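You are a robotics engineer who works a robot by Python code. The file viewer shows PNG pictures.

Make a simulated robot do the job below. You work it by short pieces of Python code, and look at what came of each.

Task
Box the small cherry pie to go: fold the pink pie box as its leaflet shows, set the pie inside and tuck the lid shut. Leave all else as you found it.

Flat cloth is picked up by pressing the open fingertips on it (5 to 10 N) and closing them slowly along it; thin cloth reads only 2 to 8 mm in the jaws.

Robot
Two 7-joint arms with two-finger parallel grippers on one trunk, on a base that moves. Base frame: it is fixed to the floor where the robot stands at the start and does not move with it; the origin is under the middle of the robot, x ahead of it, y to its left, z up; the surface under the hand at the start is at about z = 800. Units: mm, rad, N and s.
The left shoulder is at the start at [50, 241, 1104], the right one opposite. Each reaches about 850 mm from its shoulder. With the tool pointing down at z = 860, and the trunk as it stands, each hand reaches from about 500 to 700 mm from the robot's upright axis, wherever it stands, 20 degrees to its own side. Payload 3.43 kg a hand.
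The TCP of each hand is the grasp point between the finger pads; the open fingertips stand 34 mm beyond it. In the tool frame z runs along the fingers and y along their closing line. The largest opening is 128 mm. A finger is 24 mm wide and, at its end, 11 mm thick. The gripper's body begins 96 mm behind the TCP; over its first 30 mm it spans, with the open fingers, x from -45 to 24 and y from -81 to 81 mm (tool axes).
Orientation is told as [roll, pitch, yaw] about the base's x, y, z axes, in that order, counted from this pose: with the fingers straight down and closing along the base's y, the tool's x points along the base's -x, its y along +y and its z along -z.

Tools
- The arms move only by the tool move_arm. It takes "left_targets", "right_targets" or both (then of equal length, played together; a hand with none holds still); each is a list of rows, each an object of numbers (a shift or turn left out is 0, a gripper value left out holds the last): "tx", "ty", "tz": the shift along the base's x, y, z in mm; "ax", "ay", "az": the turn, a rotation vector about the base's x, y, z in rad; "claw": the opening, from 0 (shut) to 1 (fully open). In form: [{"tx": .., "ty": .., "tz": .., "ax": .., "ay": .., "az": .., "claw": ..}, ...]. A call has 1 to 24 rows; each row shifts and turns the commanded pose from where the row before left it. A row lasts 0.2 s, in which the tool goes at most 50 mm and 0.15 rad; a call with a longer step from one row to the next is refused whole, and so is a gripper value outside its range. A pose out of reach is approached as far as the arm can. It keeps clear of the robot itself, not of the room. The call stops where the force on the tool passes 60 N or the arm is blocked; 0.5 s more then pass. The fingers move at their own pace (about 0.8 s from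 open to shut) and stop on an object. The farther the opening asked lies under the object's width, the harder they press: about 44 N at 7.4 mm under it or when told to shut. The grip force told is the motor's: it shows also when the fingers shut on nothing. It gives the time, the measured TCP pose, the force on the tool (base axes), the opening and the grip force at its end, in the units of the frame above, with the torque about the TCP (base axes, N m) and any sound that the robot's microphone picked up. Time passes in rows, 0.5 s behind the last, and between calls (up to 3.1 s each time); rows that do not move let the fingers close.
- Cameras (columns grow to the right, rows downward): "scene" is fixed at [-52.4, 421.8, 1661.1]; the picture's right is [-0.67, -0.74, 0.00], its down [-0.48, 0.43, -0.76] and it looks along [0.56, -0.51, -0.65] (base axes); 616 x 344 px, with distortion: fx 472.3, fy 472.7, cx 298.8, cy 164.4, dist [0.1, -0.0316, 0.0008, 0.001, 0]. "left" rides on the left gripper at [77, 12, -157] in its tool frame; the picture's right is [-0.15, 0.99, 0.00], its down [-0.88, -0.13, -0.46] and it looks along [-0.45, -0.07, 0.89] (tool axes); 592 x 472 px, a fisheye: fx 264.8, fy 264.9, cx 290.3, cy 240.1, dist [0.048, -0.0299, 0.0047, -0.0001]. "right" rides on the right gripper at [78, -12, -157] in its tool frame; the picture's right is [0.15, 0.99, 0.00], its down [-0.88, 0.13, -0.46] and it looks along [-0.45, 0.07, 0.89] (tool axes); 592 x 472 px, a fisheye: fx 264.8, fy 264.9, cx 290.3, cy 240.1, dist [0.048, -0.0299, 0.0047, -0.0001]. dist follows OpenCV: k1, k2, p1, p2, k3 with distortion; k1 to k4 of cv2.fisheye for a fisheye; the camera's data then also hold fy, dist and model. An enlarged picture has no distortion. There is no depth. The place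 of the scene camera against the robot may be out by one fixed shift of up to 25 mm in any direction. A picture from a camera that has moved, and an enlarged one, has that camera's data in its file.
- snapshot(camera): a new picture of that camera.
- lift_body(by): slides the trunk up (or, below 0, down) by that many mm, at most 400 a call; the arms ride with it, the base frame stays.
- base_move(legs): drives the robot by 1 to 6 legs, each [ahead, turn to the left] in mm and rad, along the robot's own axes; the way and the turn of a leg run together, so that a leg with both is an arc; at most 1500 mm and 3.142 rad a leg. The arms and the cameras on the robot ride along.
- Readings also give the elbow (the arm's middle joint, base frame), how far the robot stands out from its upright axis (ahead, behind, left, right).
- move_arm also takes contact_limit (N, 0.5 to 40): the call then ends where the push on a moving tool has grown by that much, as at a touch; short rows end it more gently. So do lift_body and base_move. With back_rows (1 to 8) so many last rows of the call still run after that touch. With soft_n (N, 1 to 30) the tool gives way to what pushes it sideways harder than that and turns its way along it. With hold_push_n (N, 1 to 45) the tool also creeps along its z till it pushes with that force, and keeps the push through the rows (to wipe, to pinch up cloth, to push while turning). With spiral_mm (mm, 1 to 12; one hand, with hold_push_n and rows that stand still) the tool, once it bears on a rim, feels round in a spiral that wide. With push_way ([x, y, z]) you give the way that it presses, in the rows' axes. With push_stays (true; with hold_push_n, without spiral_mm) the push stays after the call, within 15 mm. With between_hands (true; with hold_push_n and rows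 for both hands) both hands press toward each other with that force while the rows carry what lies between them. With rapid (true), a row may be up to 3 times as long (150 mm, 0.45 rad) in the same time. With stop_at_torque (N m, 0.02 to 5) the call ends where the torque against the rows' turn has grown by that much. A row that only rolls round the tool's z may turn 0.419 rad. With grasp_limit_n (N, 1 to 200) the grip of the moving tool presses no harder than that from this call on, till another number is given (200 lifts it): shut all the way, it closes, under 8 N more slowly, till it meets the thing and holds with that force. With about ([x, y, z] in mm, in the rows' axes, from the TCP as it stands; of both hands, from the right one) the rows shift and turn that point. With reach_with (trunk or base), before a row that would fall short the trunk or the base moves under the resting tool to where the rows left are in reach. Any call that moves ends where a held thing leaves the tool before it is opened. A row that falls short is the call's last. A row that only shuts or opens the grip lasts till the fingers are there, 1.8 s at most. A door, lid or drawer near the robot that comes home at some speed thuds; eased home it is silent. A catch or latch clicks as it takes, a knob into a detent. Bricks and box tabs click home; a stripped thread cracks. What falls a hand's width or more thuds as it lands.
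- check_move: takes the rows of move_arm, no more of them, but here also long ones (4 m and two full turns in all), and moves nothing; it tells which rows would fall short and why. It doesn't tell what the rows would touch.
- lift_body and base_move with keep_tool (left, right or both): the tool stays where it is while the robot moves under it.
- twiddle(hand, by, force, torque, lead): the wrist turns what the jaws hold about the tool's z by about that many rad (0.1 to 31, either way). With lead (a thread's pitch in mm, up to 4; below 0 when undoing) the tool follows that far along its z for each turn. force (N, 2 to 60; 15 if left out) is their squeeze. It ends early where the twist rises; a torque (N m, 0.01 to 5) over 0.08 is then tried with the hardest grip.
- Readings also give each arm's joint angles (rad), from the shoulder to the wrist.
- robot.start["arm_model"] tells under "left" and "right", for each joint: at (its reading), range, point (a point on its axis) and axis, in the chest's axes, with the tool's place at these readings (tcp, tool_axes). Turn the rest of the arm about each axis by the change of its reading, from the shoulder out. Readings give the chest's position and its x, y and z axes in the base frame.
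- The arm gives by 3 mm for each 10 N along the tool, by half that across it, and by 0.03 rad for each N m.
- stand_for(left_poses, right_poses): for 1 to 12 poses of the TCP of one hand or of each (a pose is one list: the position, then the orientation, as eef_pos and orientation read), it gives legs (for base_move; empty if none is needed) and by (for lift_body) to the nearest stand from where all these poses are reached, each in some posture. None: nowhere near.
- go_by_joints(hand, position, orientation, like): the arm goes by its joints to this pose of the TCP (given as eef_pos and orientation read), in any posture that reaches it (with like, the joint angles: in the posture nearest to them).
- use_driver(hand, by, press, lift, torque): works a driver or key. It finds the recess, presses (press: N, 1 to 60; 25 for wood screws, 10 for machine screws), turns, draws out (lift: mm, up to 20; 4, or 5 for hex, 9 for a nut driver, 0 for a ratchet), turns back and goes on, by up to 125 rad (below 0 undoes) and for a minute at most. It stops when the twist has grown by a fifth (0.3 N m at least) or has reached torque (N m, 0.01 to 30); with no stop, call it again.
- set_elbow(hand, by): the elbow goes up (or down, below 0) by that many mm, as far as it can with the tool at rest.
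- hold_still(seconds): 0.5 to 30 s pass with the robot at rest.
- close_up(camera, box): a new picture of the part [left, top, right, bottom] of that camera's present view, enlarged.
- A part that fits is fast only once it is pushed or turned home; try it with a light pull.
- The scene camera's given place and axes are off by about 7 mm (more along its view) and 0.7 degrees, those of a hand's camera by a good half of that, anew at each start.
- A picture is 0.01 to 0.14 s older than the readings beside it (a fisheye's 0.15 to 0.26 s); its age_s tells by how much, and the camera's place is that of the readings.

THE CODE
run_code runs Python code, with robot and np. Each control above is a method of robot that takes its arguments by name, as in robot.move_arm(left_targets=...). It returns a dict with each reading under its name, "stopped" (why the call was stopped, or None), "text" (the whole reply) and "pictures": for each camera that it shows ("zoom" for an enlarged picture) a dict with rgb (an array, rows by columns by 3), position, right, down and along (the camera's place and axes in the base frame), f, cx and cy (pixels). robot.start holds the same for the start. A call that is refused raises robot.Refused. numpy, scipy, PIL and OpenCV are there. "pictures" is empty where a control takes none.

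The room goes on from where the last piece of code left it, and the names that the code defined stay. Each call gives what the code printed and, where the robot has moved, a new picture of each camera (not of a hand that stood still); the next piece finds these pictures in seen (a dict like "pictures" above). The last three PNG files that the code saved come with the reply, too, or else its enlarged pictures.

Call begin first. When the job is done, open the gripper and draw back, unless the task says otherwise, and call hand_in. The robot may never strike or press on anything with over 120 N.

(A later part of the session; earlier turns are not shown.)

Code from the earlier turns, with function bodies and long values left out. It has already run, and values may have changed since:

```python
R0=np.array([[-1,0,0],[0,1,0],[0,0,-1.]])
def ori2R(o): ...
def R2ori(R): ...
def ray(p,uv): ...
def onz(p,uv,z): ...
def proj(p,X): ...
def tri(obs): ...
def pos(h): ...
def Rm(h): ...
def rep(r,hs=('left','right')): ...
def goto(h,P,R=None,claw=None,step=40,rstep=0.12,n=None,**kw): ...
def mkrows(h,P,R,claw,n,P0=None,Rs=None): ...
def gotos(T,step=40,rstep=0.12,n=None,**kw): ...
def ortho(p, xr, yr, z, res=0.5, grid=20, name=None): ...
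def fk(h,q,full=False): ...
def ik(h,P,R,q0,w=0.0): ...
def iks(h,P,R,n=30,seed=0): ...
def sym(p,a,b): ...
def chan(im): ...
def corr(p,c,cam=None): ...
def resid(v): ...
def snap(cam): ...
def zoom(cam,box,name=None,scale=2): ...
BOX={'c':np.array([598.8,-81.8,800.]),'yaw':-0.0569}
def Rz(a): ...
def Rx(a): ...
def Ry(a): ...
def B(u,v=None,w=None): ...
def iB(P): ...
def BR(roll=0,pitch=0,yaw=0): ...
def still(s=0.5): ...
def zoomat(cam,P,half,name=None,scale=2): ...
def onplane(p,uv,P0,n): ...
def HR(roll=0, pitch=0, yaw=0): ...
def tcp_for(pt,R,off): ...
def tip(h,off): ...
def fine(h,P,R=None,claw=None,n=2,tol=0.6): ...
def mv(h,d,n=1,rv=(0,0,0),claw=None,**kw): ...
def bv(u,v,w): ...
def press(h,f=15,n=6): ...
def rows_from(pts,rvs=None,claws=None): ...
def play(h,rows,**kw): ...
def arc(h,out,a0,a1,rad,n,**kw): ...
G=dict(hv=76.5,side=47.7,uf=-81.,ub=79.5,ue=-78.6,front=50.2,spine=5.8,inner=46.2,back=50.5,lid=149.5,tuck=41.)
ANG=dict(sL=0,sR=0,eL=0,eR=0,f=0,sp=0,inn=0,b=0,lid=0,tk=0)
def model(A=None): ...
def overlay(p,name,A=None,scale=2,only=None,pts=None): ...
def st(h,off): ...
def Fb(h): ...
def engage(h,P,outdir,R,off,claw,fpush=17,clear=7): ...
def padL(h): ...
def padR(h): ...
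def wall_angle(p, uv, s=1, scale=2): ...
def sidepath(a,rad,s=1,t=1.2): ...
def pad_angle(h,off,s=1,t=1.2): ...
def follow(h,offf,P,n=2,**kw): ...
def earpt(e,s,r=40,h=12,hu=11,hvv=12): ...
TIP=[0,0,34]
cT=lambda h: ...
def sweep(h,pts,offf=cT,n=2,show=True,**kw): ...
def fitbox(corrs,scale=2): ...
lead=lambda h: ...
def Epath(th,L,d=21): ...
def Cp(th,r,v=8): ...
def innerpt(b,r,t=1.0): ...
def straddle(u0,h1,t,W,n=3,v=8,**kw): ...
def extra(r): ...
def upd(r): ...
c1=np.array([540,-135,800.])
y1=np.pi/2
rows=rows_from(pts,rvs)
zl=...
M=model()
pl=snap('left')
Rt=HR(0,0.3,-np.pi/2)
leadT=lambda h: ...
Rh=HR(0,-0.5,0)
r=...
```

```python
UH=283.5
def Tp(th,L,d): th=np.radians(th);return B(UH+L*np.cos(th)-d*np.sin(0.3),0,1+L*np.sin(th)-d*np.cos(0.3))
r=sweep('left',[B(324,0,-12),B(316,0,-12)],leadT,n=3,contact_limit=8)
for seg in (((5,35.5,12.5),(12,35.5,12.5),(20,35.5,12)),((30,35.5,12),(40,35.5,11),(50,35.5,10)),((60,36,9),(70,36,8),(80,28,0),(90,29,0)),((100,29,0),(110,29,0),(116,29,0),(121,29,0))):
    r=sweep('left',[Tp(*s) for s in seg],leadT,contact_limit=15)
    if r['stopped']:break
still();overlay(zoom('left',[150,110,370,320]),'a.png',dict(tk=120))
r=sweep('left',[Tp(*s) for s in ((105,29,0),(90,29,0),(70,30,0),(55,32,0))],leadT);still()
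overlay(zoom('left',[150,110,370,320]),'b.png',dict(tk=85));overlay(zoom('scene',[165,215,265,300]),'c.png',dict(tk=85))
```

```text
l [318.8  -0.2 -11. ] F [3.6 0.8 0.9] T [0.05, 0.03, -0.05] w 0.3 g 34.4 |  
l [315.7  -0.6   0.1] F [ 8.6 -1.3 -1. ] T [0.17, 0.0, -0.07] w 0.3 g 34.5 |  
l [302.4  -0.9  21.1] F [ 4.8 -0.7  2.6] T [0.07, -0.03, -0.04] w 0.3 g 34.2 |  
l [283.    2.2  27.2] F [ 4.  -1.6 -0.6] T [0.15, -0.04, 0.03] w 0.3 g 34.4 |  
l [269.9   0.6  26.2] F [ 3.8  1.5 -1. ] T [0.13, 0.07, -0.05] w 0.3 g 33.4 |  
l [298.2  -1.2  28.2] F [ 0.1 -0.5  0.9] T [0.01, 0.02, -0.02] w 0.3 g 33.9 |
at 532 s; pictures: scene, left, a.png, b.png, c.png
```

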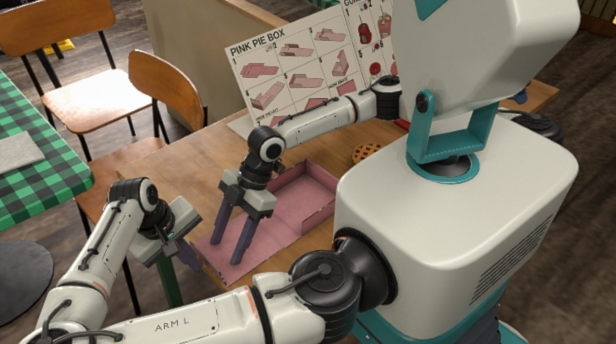

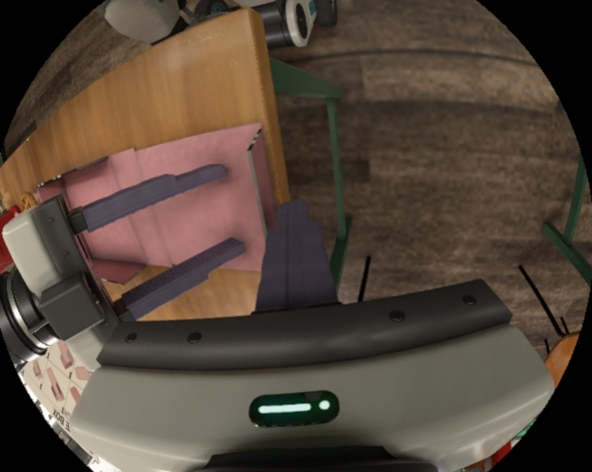

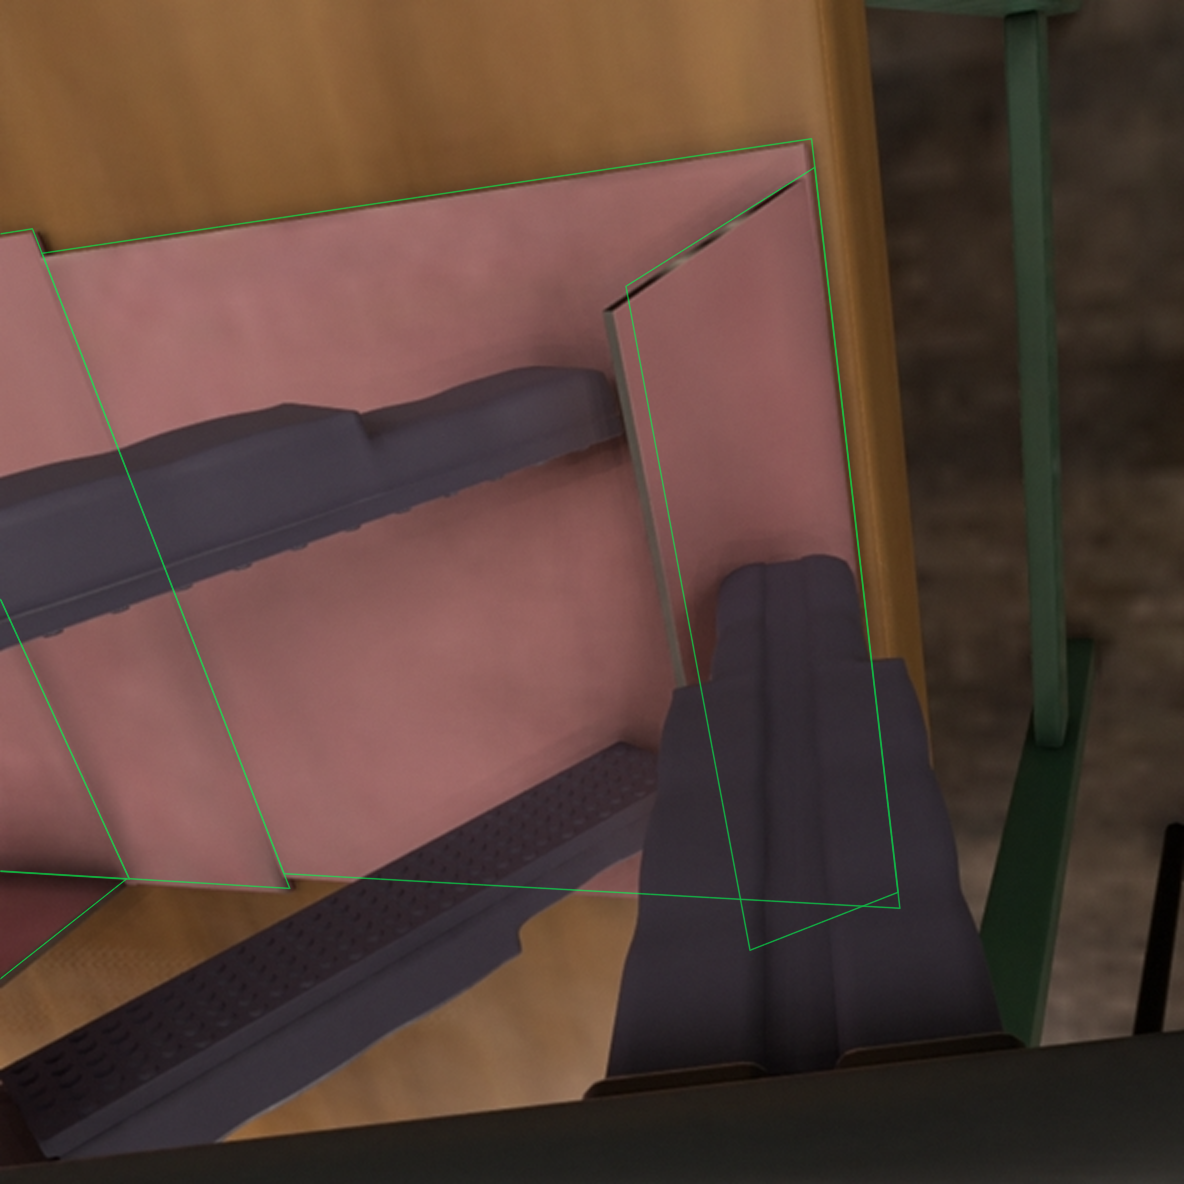

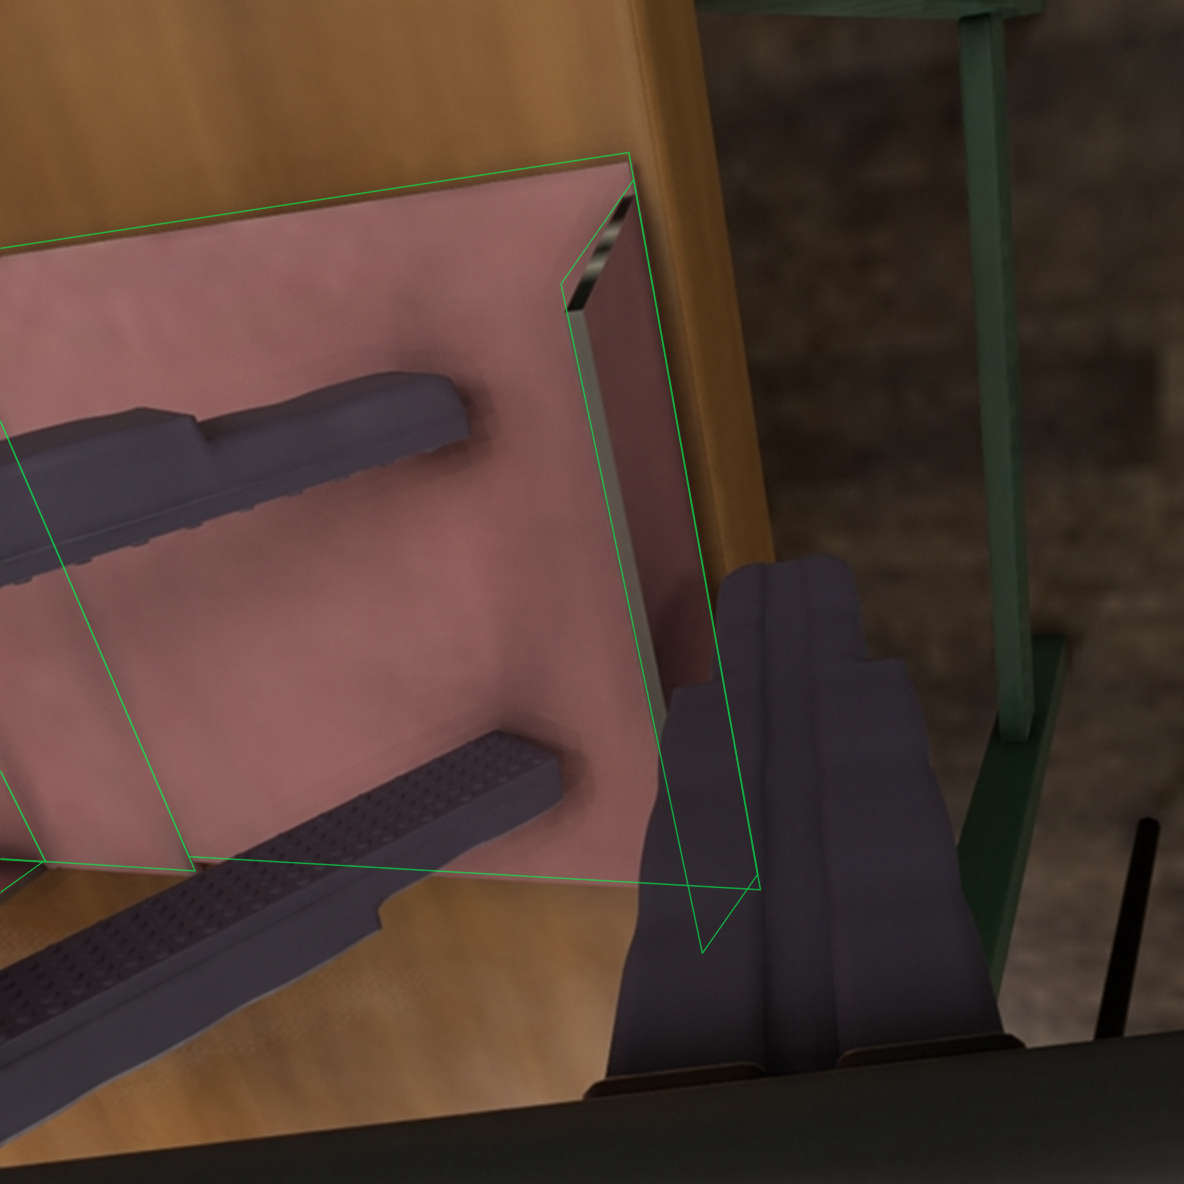

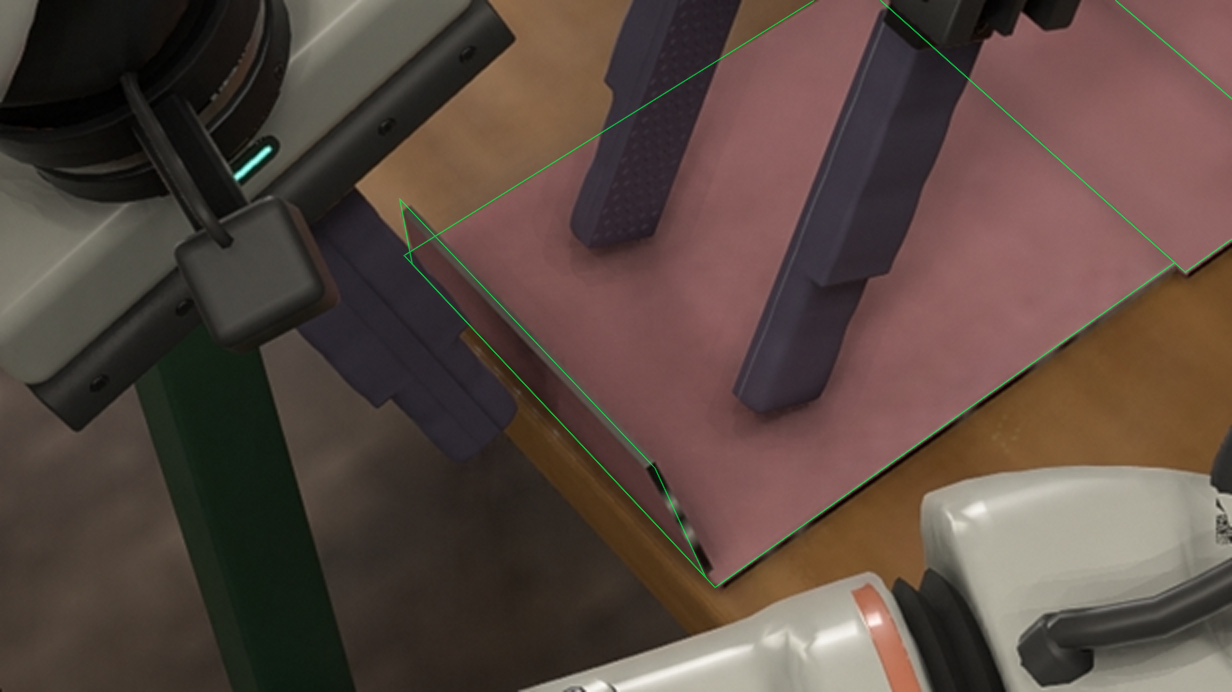

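```python
ANG.update(tk=84)
r=goto('left',tcp_for(B(345,0,80),Rt,leadT(0)),Rt)
p0=tip('right',[12,0,34]);d=bv(29,0,0)/10
r=upd(robot.move_arm(right_targets=[{'tx':0.0}]*3+[{'tx':float(d[0]),'ty':float(d[1])}]*10,hold_push_n=8,push_way=[0,0,-1],push_stays=True));st('right',[12,0,34])
BOX['c']=B(25,0,0)
r=mv('right',[0,0,100],5)
r=goto('right',tcp_for(B(-15,0,105),Rh,[12,0,34]),Rh);still();st('right',[12,0,34])
r=goto('left',[560,150,930],HR(0,0.1,-np.pi/2));still()
zl=zoom('left',[70,70,350,320]);overlay(zl,'a.png');zr=zoom('right',[150,90,430,320]);overlay(zr,'b.png')
```

```text
r [257.6  -0.6   4.1] F [-4.1  0.   7.8] T [-0.11, 0.14, 0.05] w 63.6 g 0.0 |  
r [-16.5   1.3 106.1] F [ 0.6 -0.6  0.8] T [-0.01, 0.02, -0.05] w 63.6 g 0.1 |
at 543 s; pictures: scene, right, left, a.png, b.png
```

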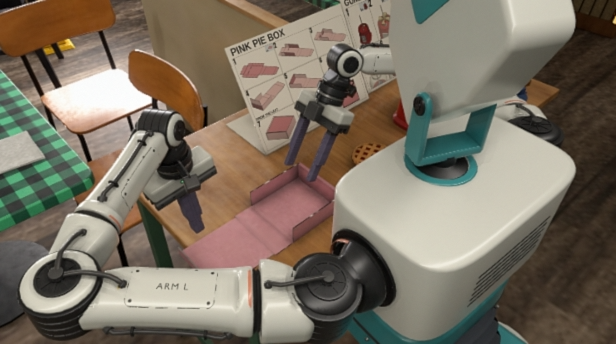

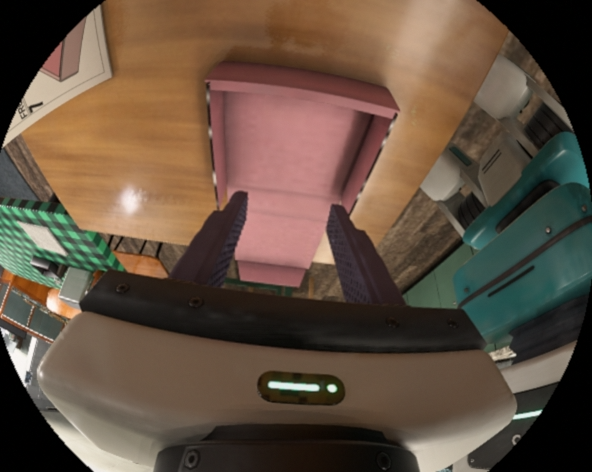

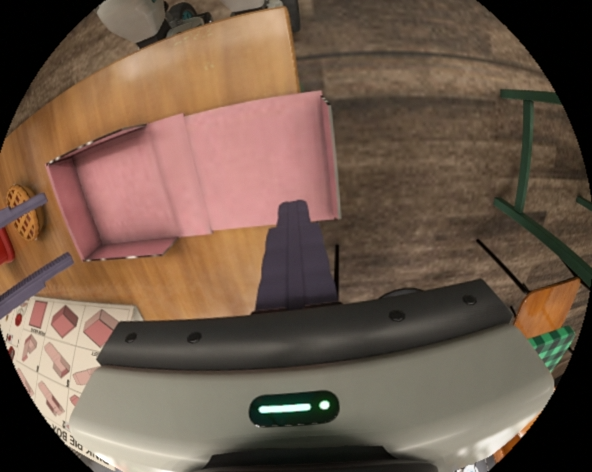

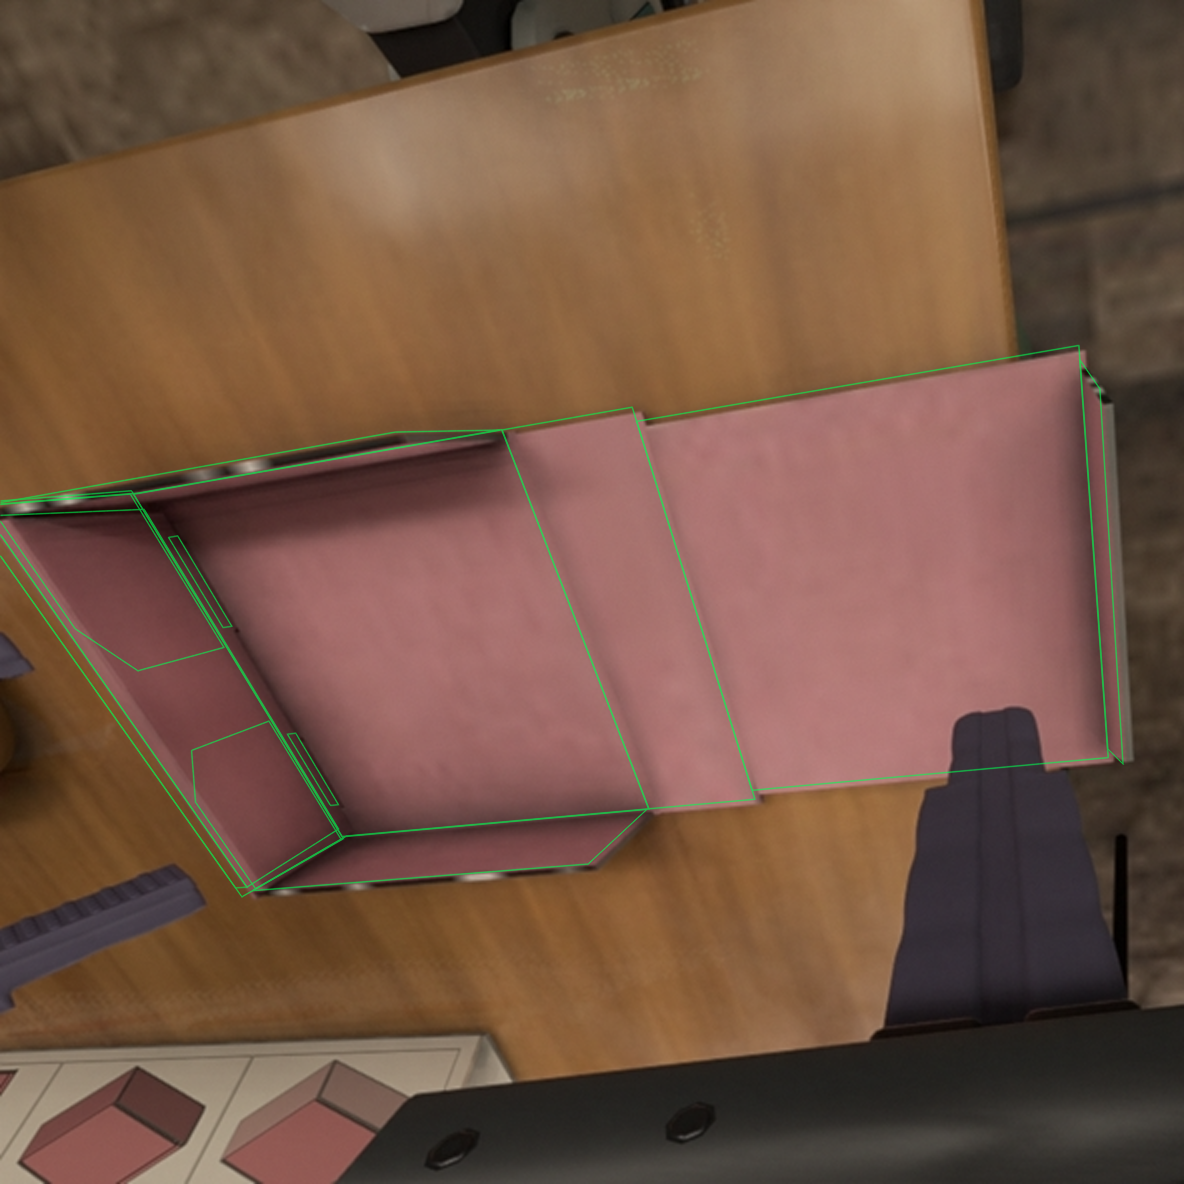

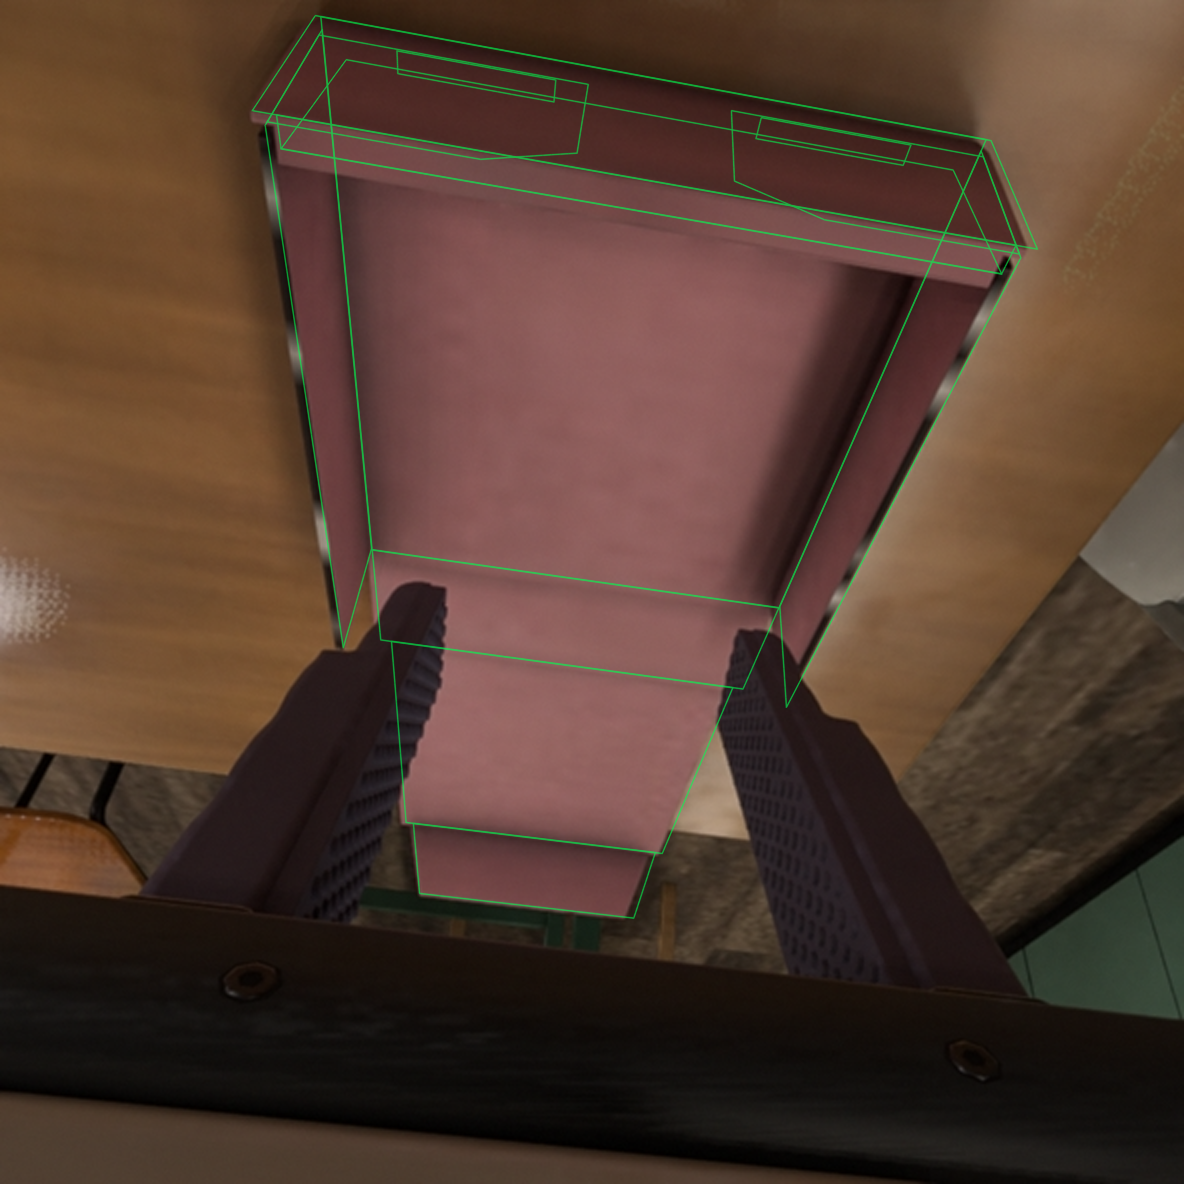

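```python
BOX['c']=B(2.5,-1.5,0)
r=goto('right',tcp_for(B(-12,0,10),Rh,[12,0,34]),Rh,contact_limit=5);st('right',[12,0,34])
r=mv('right',[0,0,-14],14,contact_limit=3);st('right',[12,0,34])
r=press('right',25,8);st('right',[12,0,34])
r=goto('left',tcp_for(B(305,0,70),Rt,leadT(0)),Rt)
r=goto('left',tcp_for(B(300,0,-14),Rt,leadT(0)),Rt,step=15,contact_limit=5);still();st('left',leadT(0))
def Lp(th,L,d=14): th=np.radians(th);return B(80+L*np.cos(th)-d*np.sin(0.3),0,1+L*np.sin(th)-d*np.cos(0.3))
r=sweep('left',[B(286,0,-14),B(279,0,-14)],leadT,n=3,contact_limit=8)
for seg in (((2,202.5),(5,202),(9,201.5),(13,201)),((18,200.5),(24,200),(30,199.5),(36,199.5)),((42,199.5),(48,199.5),(54,199.5),(60,199.5))):
    r=sweep('left',[Lp(*s) for s in seg],leadT,n=3,contact_limit=10)
    if r['stopped']:break
still();A=dict(b=42,lid=24)
overlay(snap('left'),'a.png',A);overlay(zoom('scene',[165,130,365,300]),'b.png',A)
```

```text
r [-12.4  -1.4  11.3] F [-0.5 -0.6  0.8] T [-0.01, 0.03, 0.01] w 63.6 g 0.0 |  
r [-12.8  -0.3   1.7] F [-1.1 -0.6  0.6] T [0.03, 0.01, 0.01] w 63.6 g 0.2 | stopped in row 9 (right hand): the force 
r [-12.7  -0.8   2.8] F [-4.1  3.8 23.9] T [-0.05, 0.32, 0.03] w 63.6 g 0.2 |  
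l [301.   -0.5 -12.7] F [ 0.5 -0.6 -0.8] T [0.02, -0.01, -0.01] w 0.3 g 33.7 |  
l [278.1   0.6 -14.9] F [ 1.4 -0.   0.7] T [-0.02, 0.0, 0.0] w 0.3 g 34.5 |  
l [273.7  -0.5  32.7] F [ 2.3 -0.7  0.3] T [0.06, -0.02, -0.01] w 0.3 g 34.3 |  
l [236.7   0.9 104.9] F [ 2.1 -0.  -0.1] T [0.01, 0.01, 0.01] w 0.3 g 33.9 |  
l [175.8   0.5 159. ] F [-0.1  0.8 -0.7] T [0.02, -0.03, -0.04] w 0.3 g 34.1 |
at 570 s; pictures: scene, right, left, a.png, b.png
```

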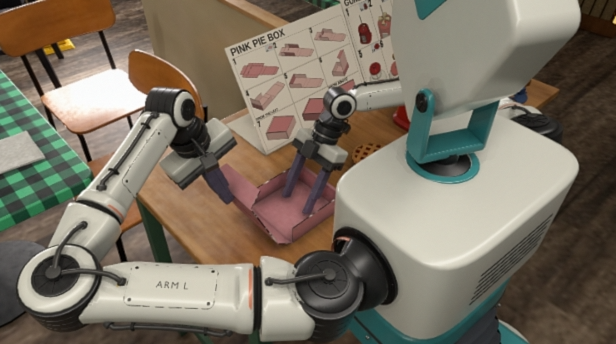

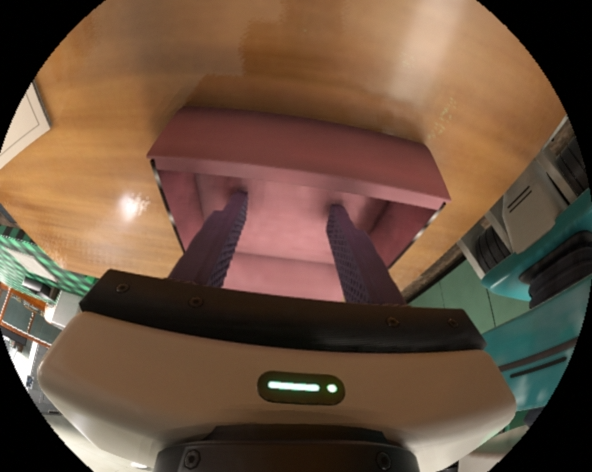

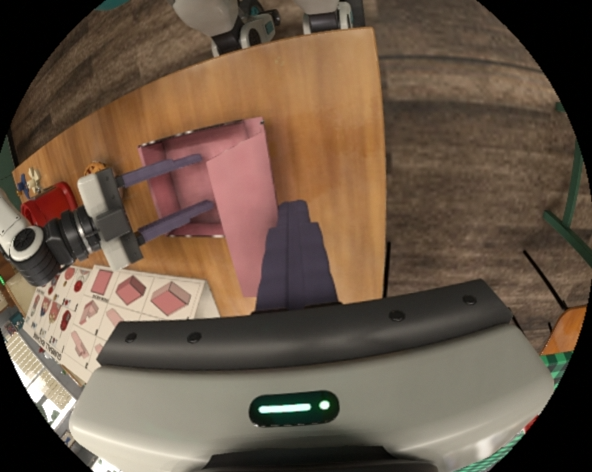

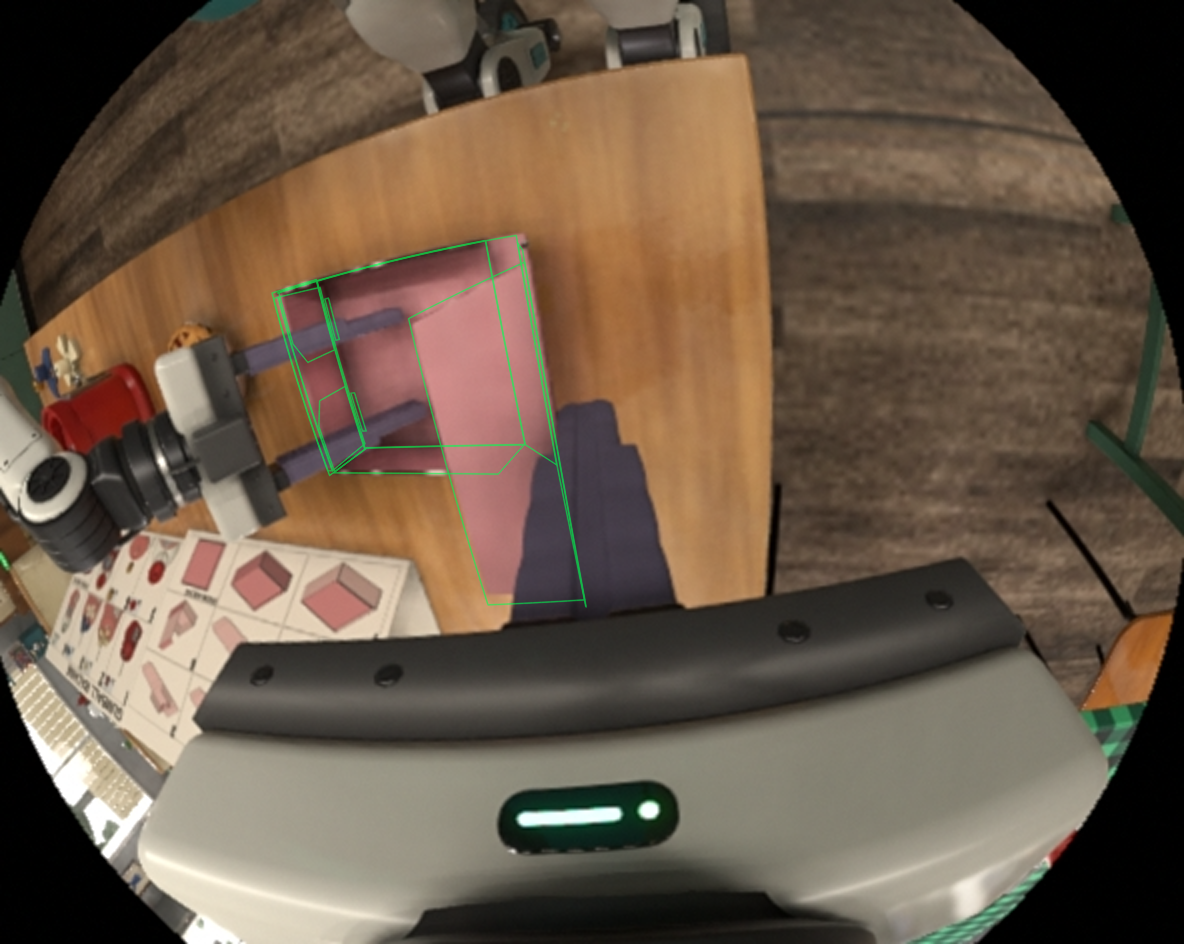

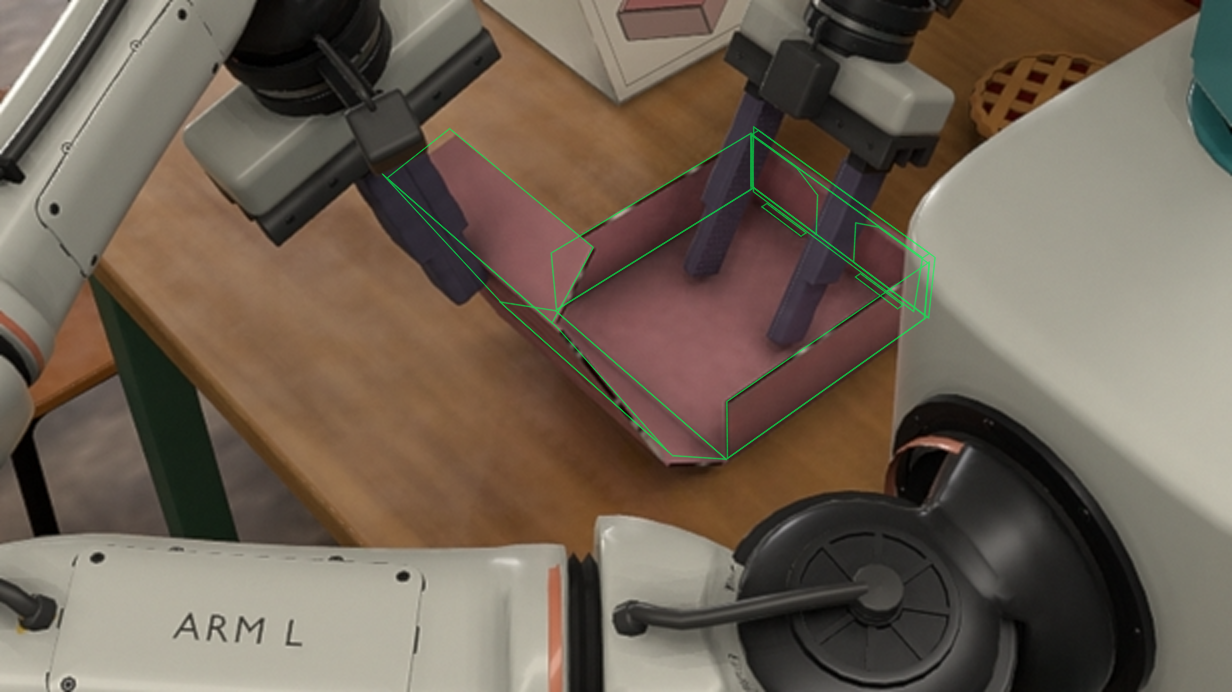

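```python
for seg in (((65,185.5),(71,186),(77,186),(83,186)),((89,186),(95,186),(101,186)),((106,186),(110,186),(113,185.5))):
    r=sweep('left',[Lp(*s,0) for s in seg],leadT,n=3,contact_limit=10)
    if r['stopped']:break
still();A=dict(b=90,lid=30)
overlay(snap('left'),'a.png',A);overlay(zoom('scene',[200,130,365,280]),'b.png',A)
```

```text
l [103.2   1.2 187.3] F [-0.3 -0.2  0. ] T [0.04, 0.0, -0.02] w 0.3 g 34.2 |  
l [ 44.4   0.2 183. ] F [ 1.  -0.  -0.8] T [0.04, -0.01, -0.01] w 0.3 g 33.7 |  
l [  7.1   0.3 173.3] F [ 0.2 -0.7  0.7] T [0.01, 0.0, 0.02] w 0.3 g 33.3 |
at 579 s; pictures: scene, left, a.png, b.png
```

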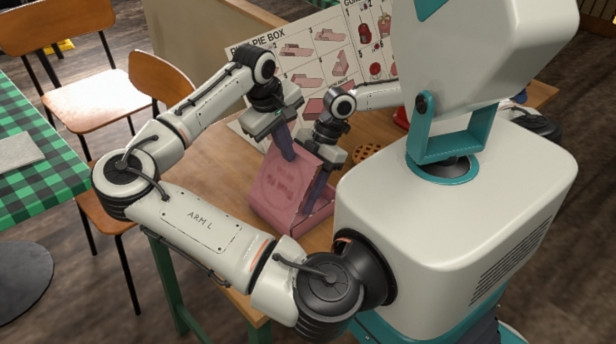

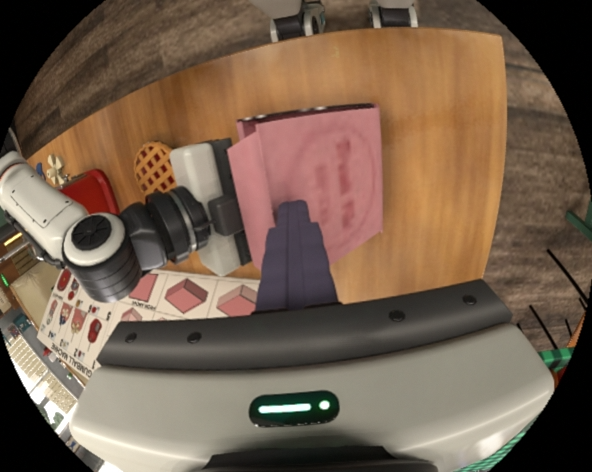

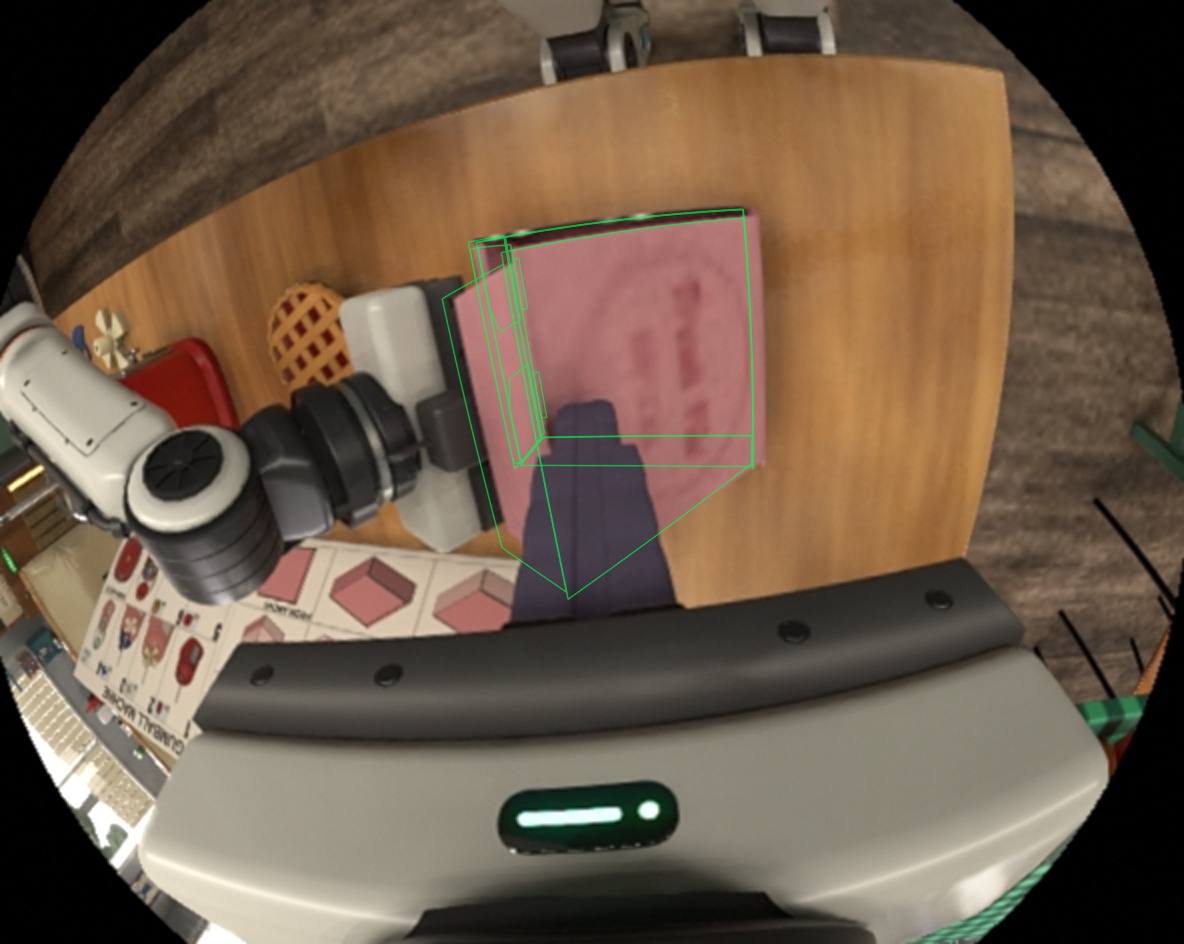

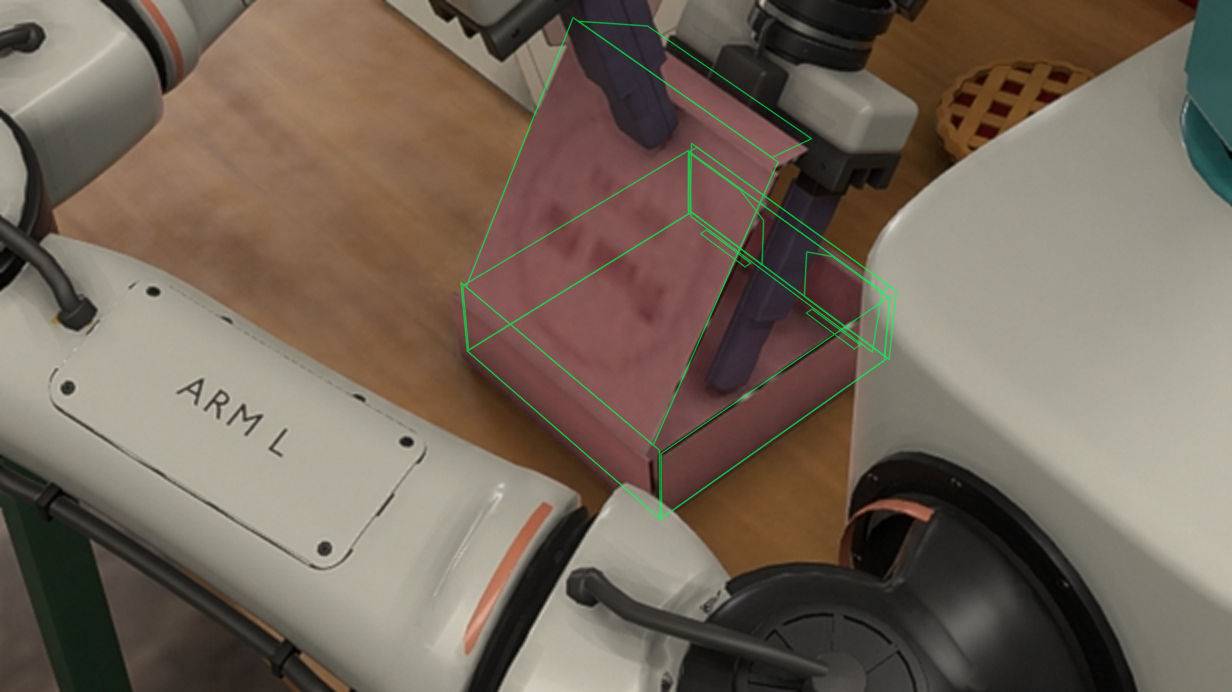

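```python
r=sweep('left',[Lp(a,186,0) for a in (105,95,85,75,65,55,45)],leadT,n=3);still()
A=dict(b=52,lid=3)
pl=snap('left');overlay(pl,'a.png',A);zs=zoom('scene',[165,130,365,300]);overlay(zs,'b.png',A)
```

```text
l [211.4  -1.6 132.3] F [-0.6  0.1  0.6] T [0.02, -0.01, 0.0] w 0.3 g 34.3 |
at 584 s; pictures: scene, left, a.png, b.png
```

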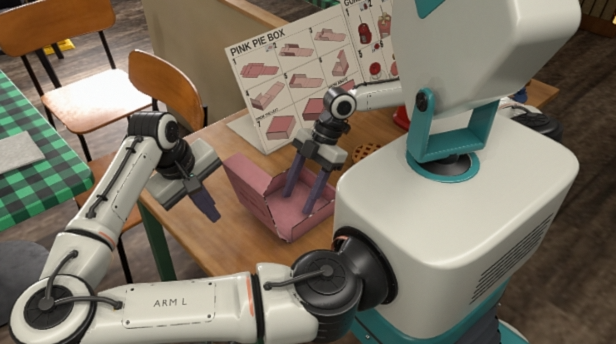

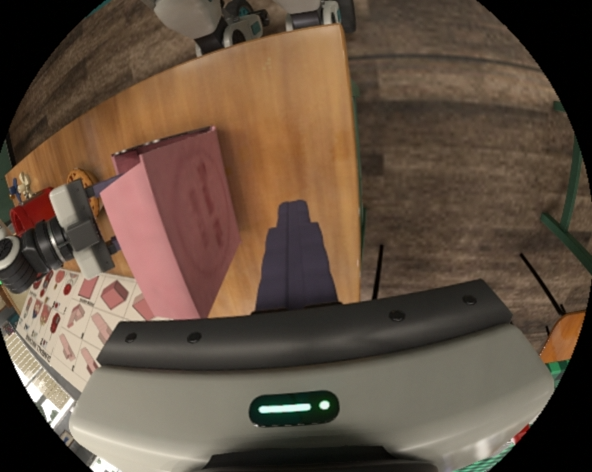

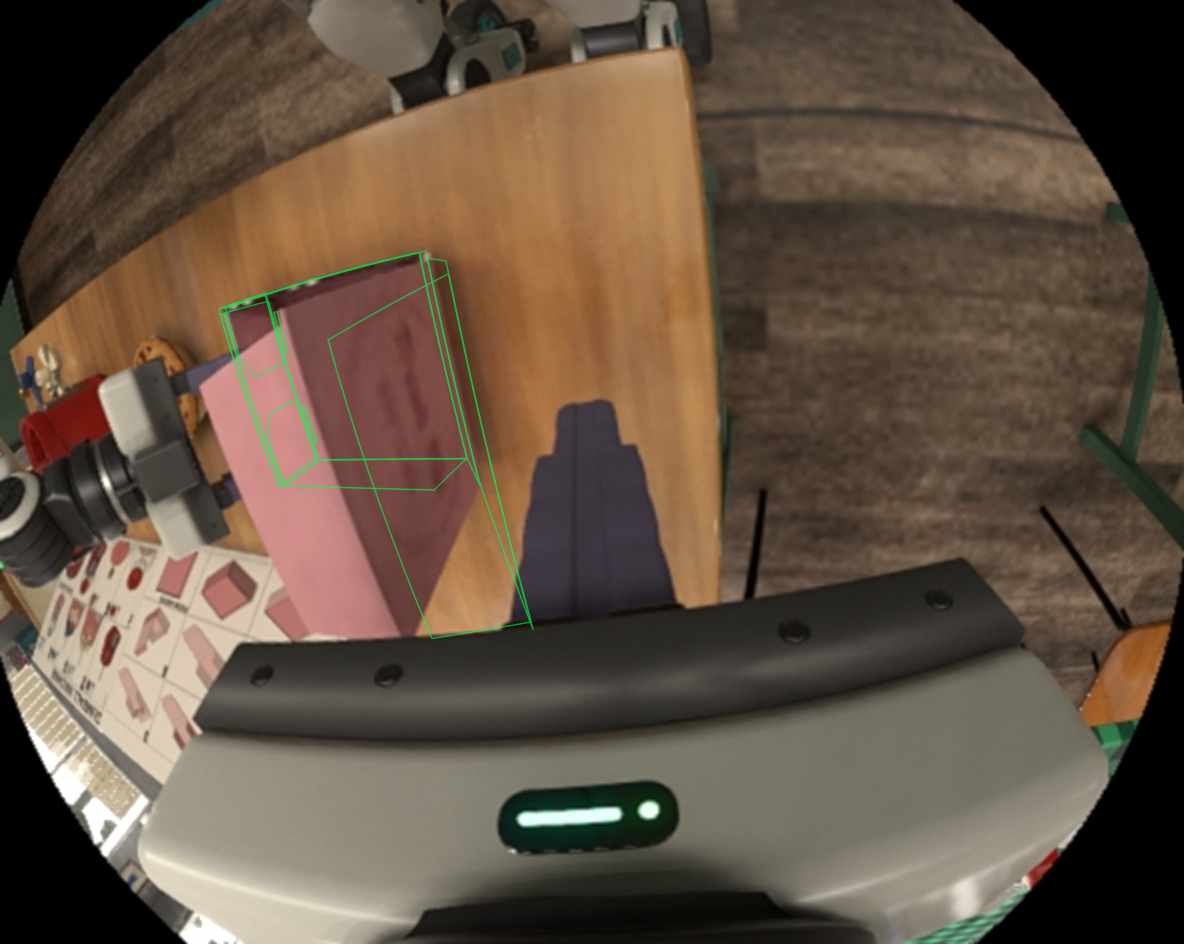

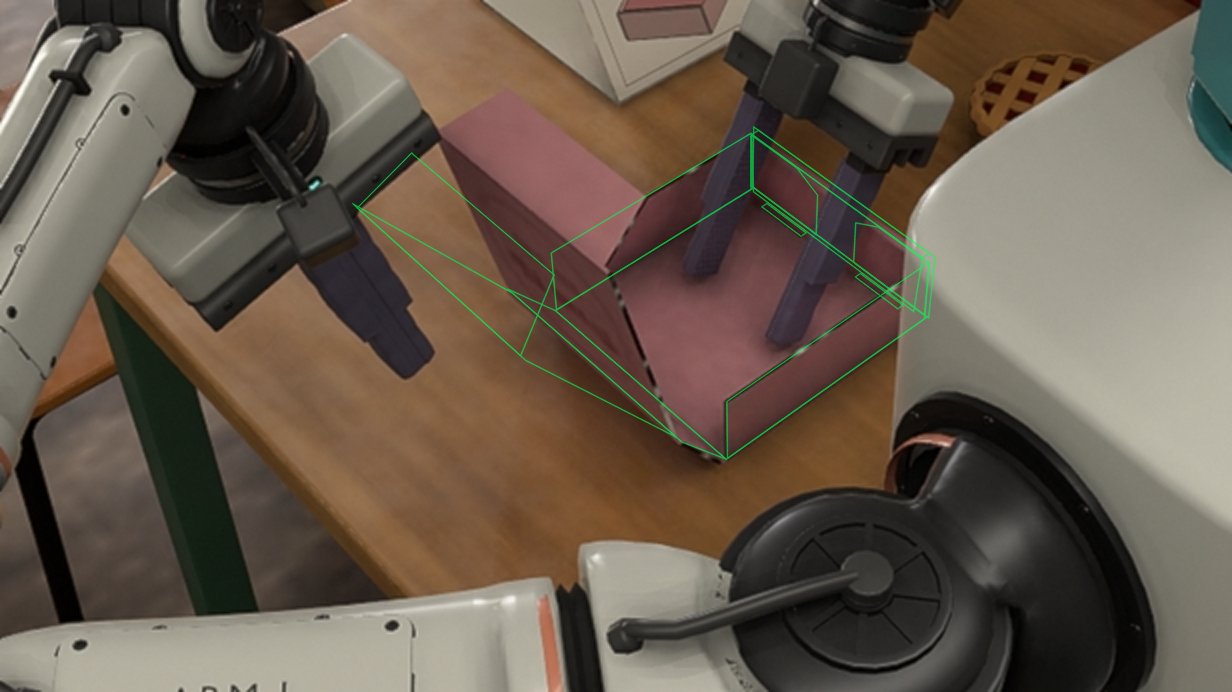

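```python
ANG.update(b=53,lid=23)
r=goto('left',[520,230,1000],R0)
r=mv('right',[0,-20,110],5)
r=goto('right',[520,-260,930],HR(0,-0.2,0),1.0)
r=goto('right',[560,-300,920],R0,1.0);still()
zp2=zoomat('right',[519,-366,830],75,'a.png')
r=goto('right',[470,-420,930],R0,1.0);still()
zp3=zoomat('right',[519,-366,830],75,'b.png')
zs=zoom('scene',[340,130,410,185],'c.png')
```

```text
at 593 s; pictures: scene, right, left, a.png, b.png, c.png
```

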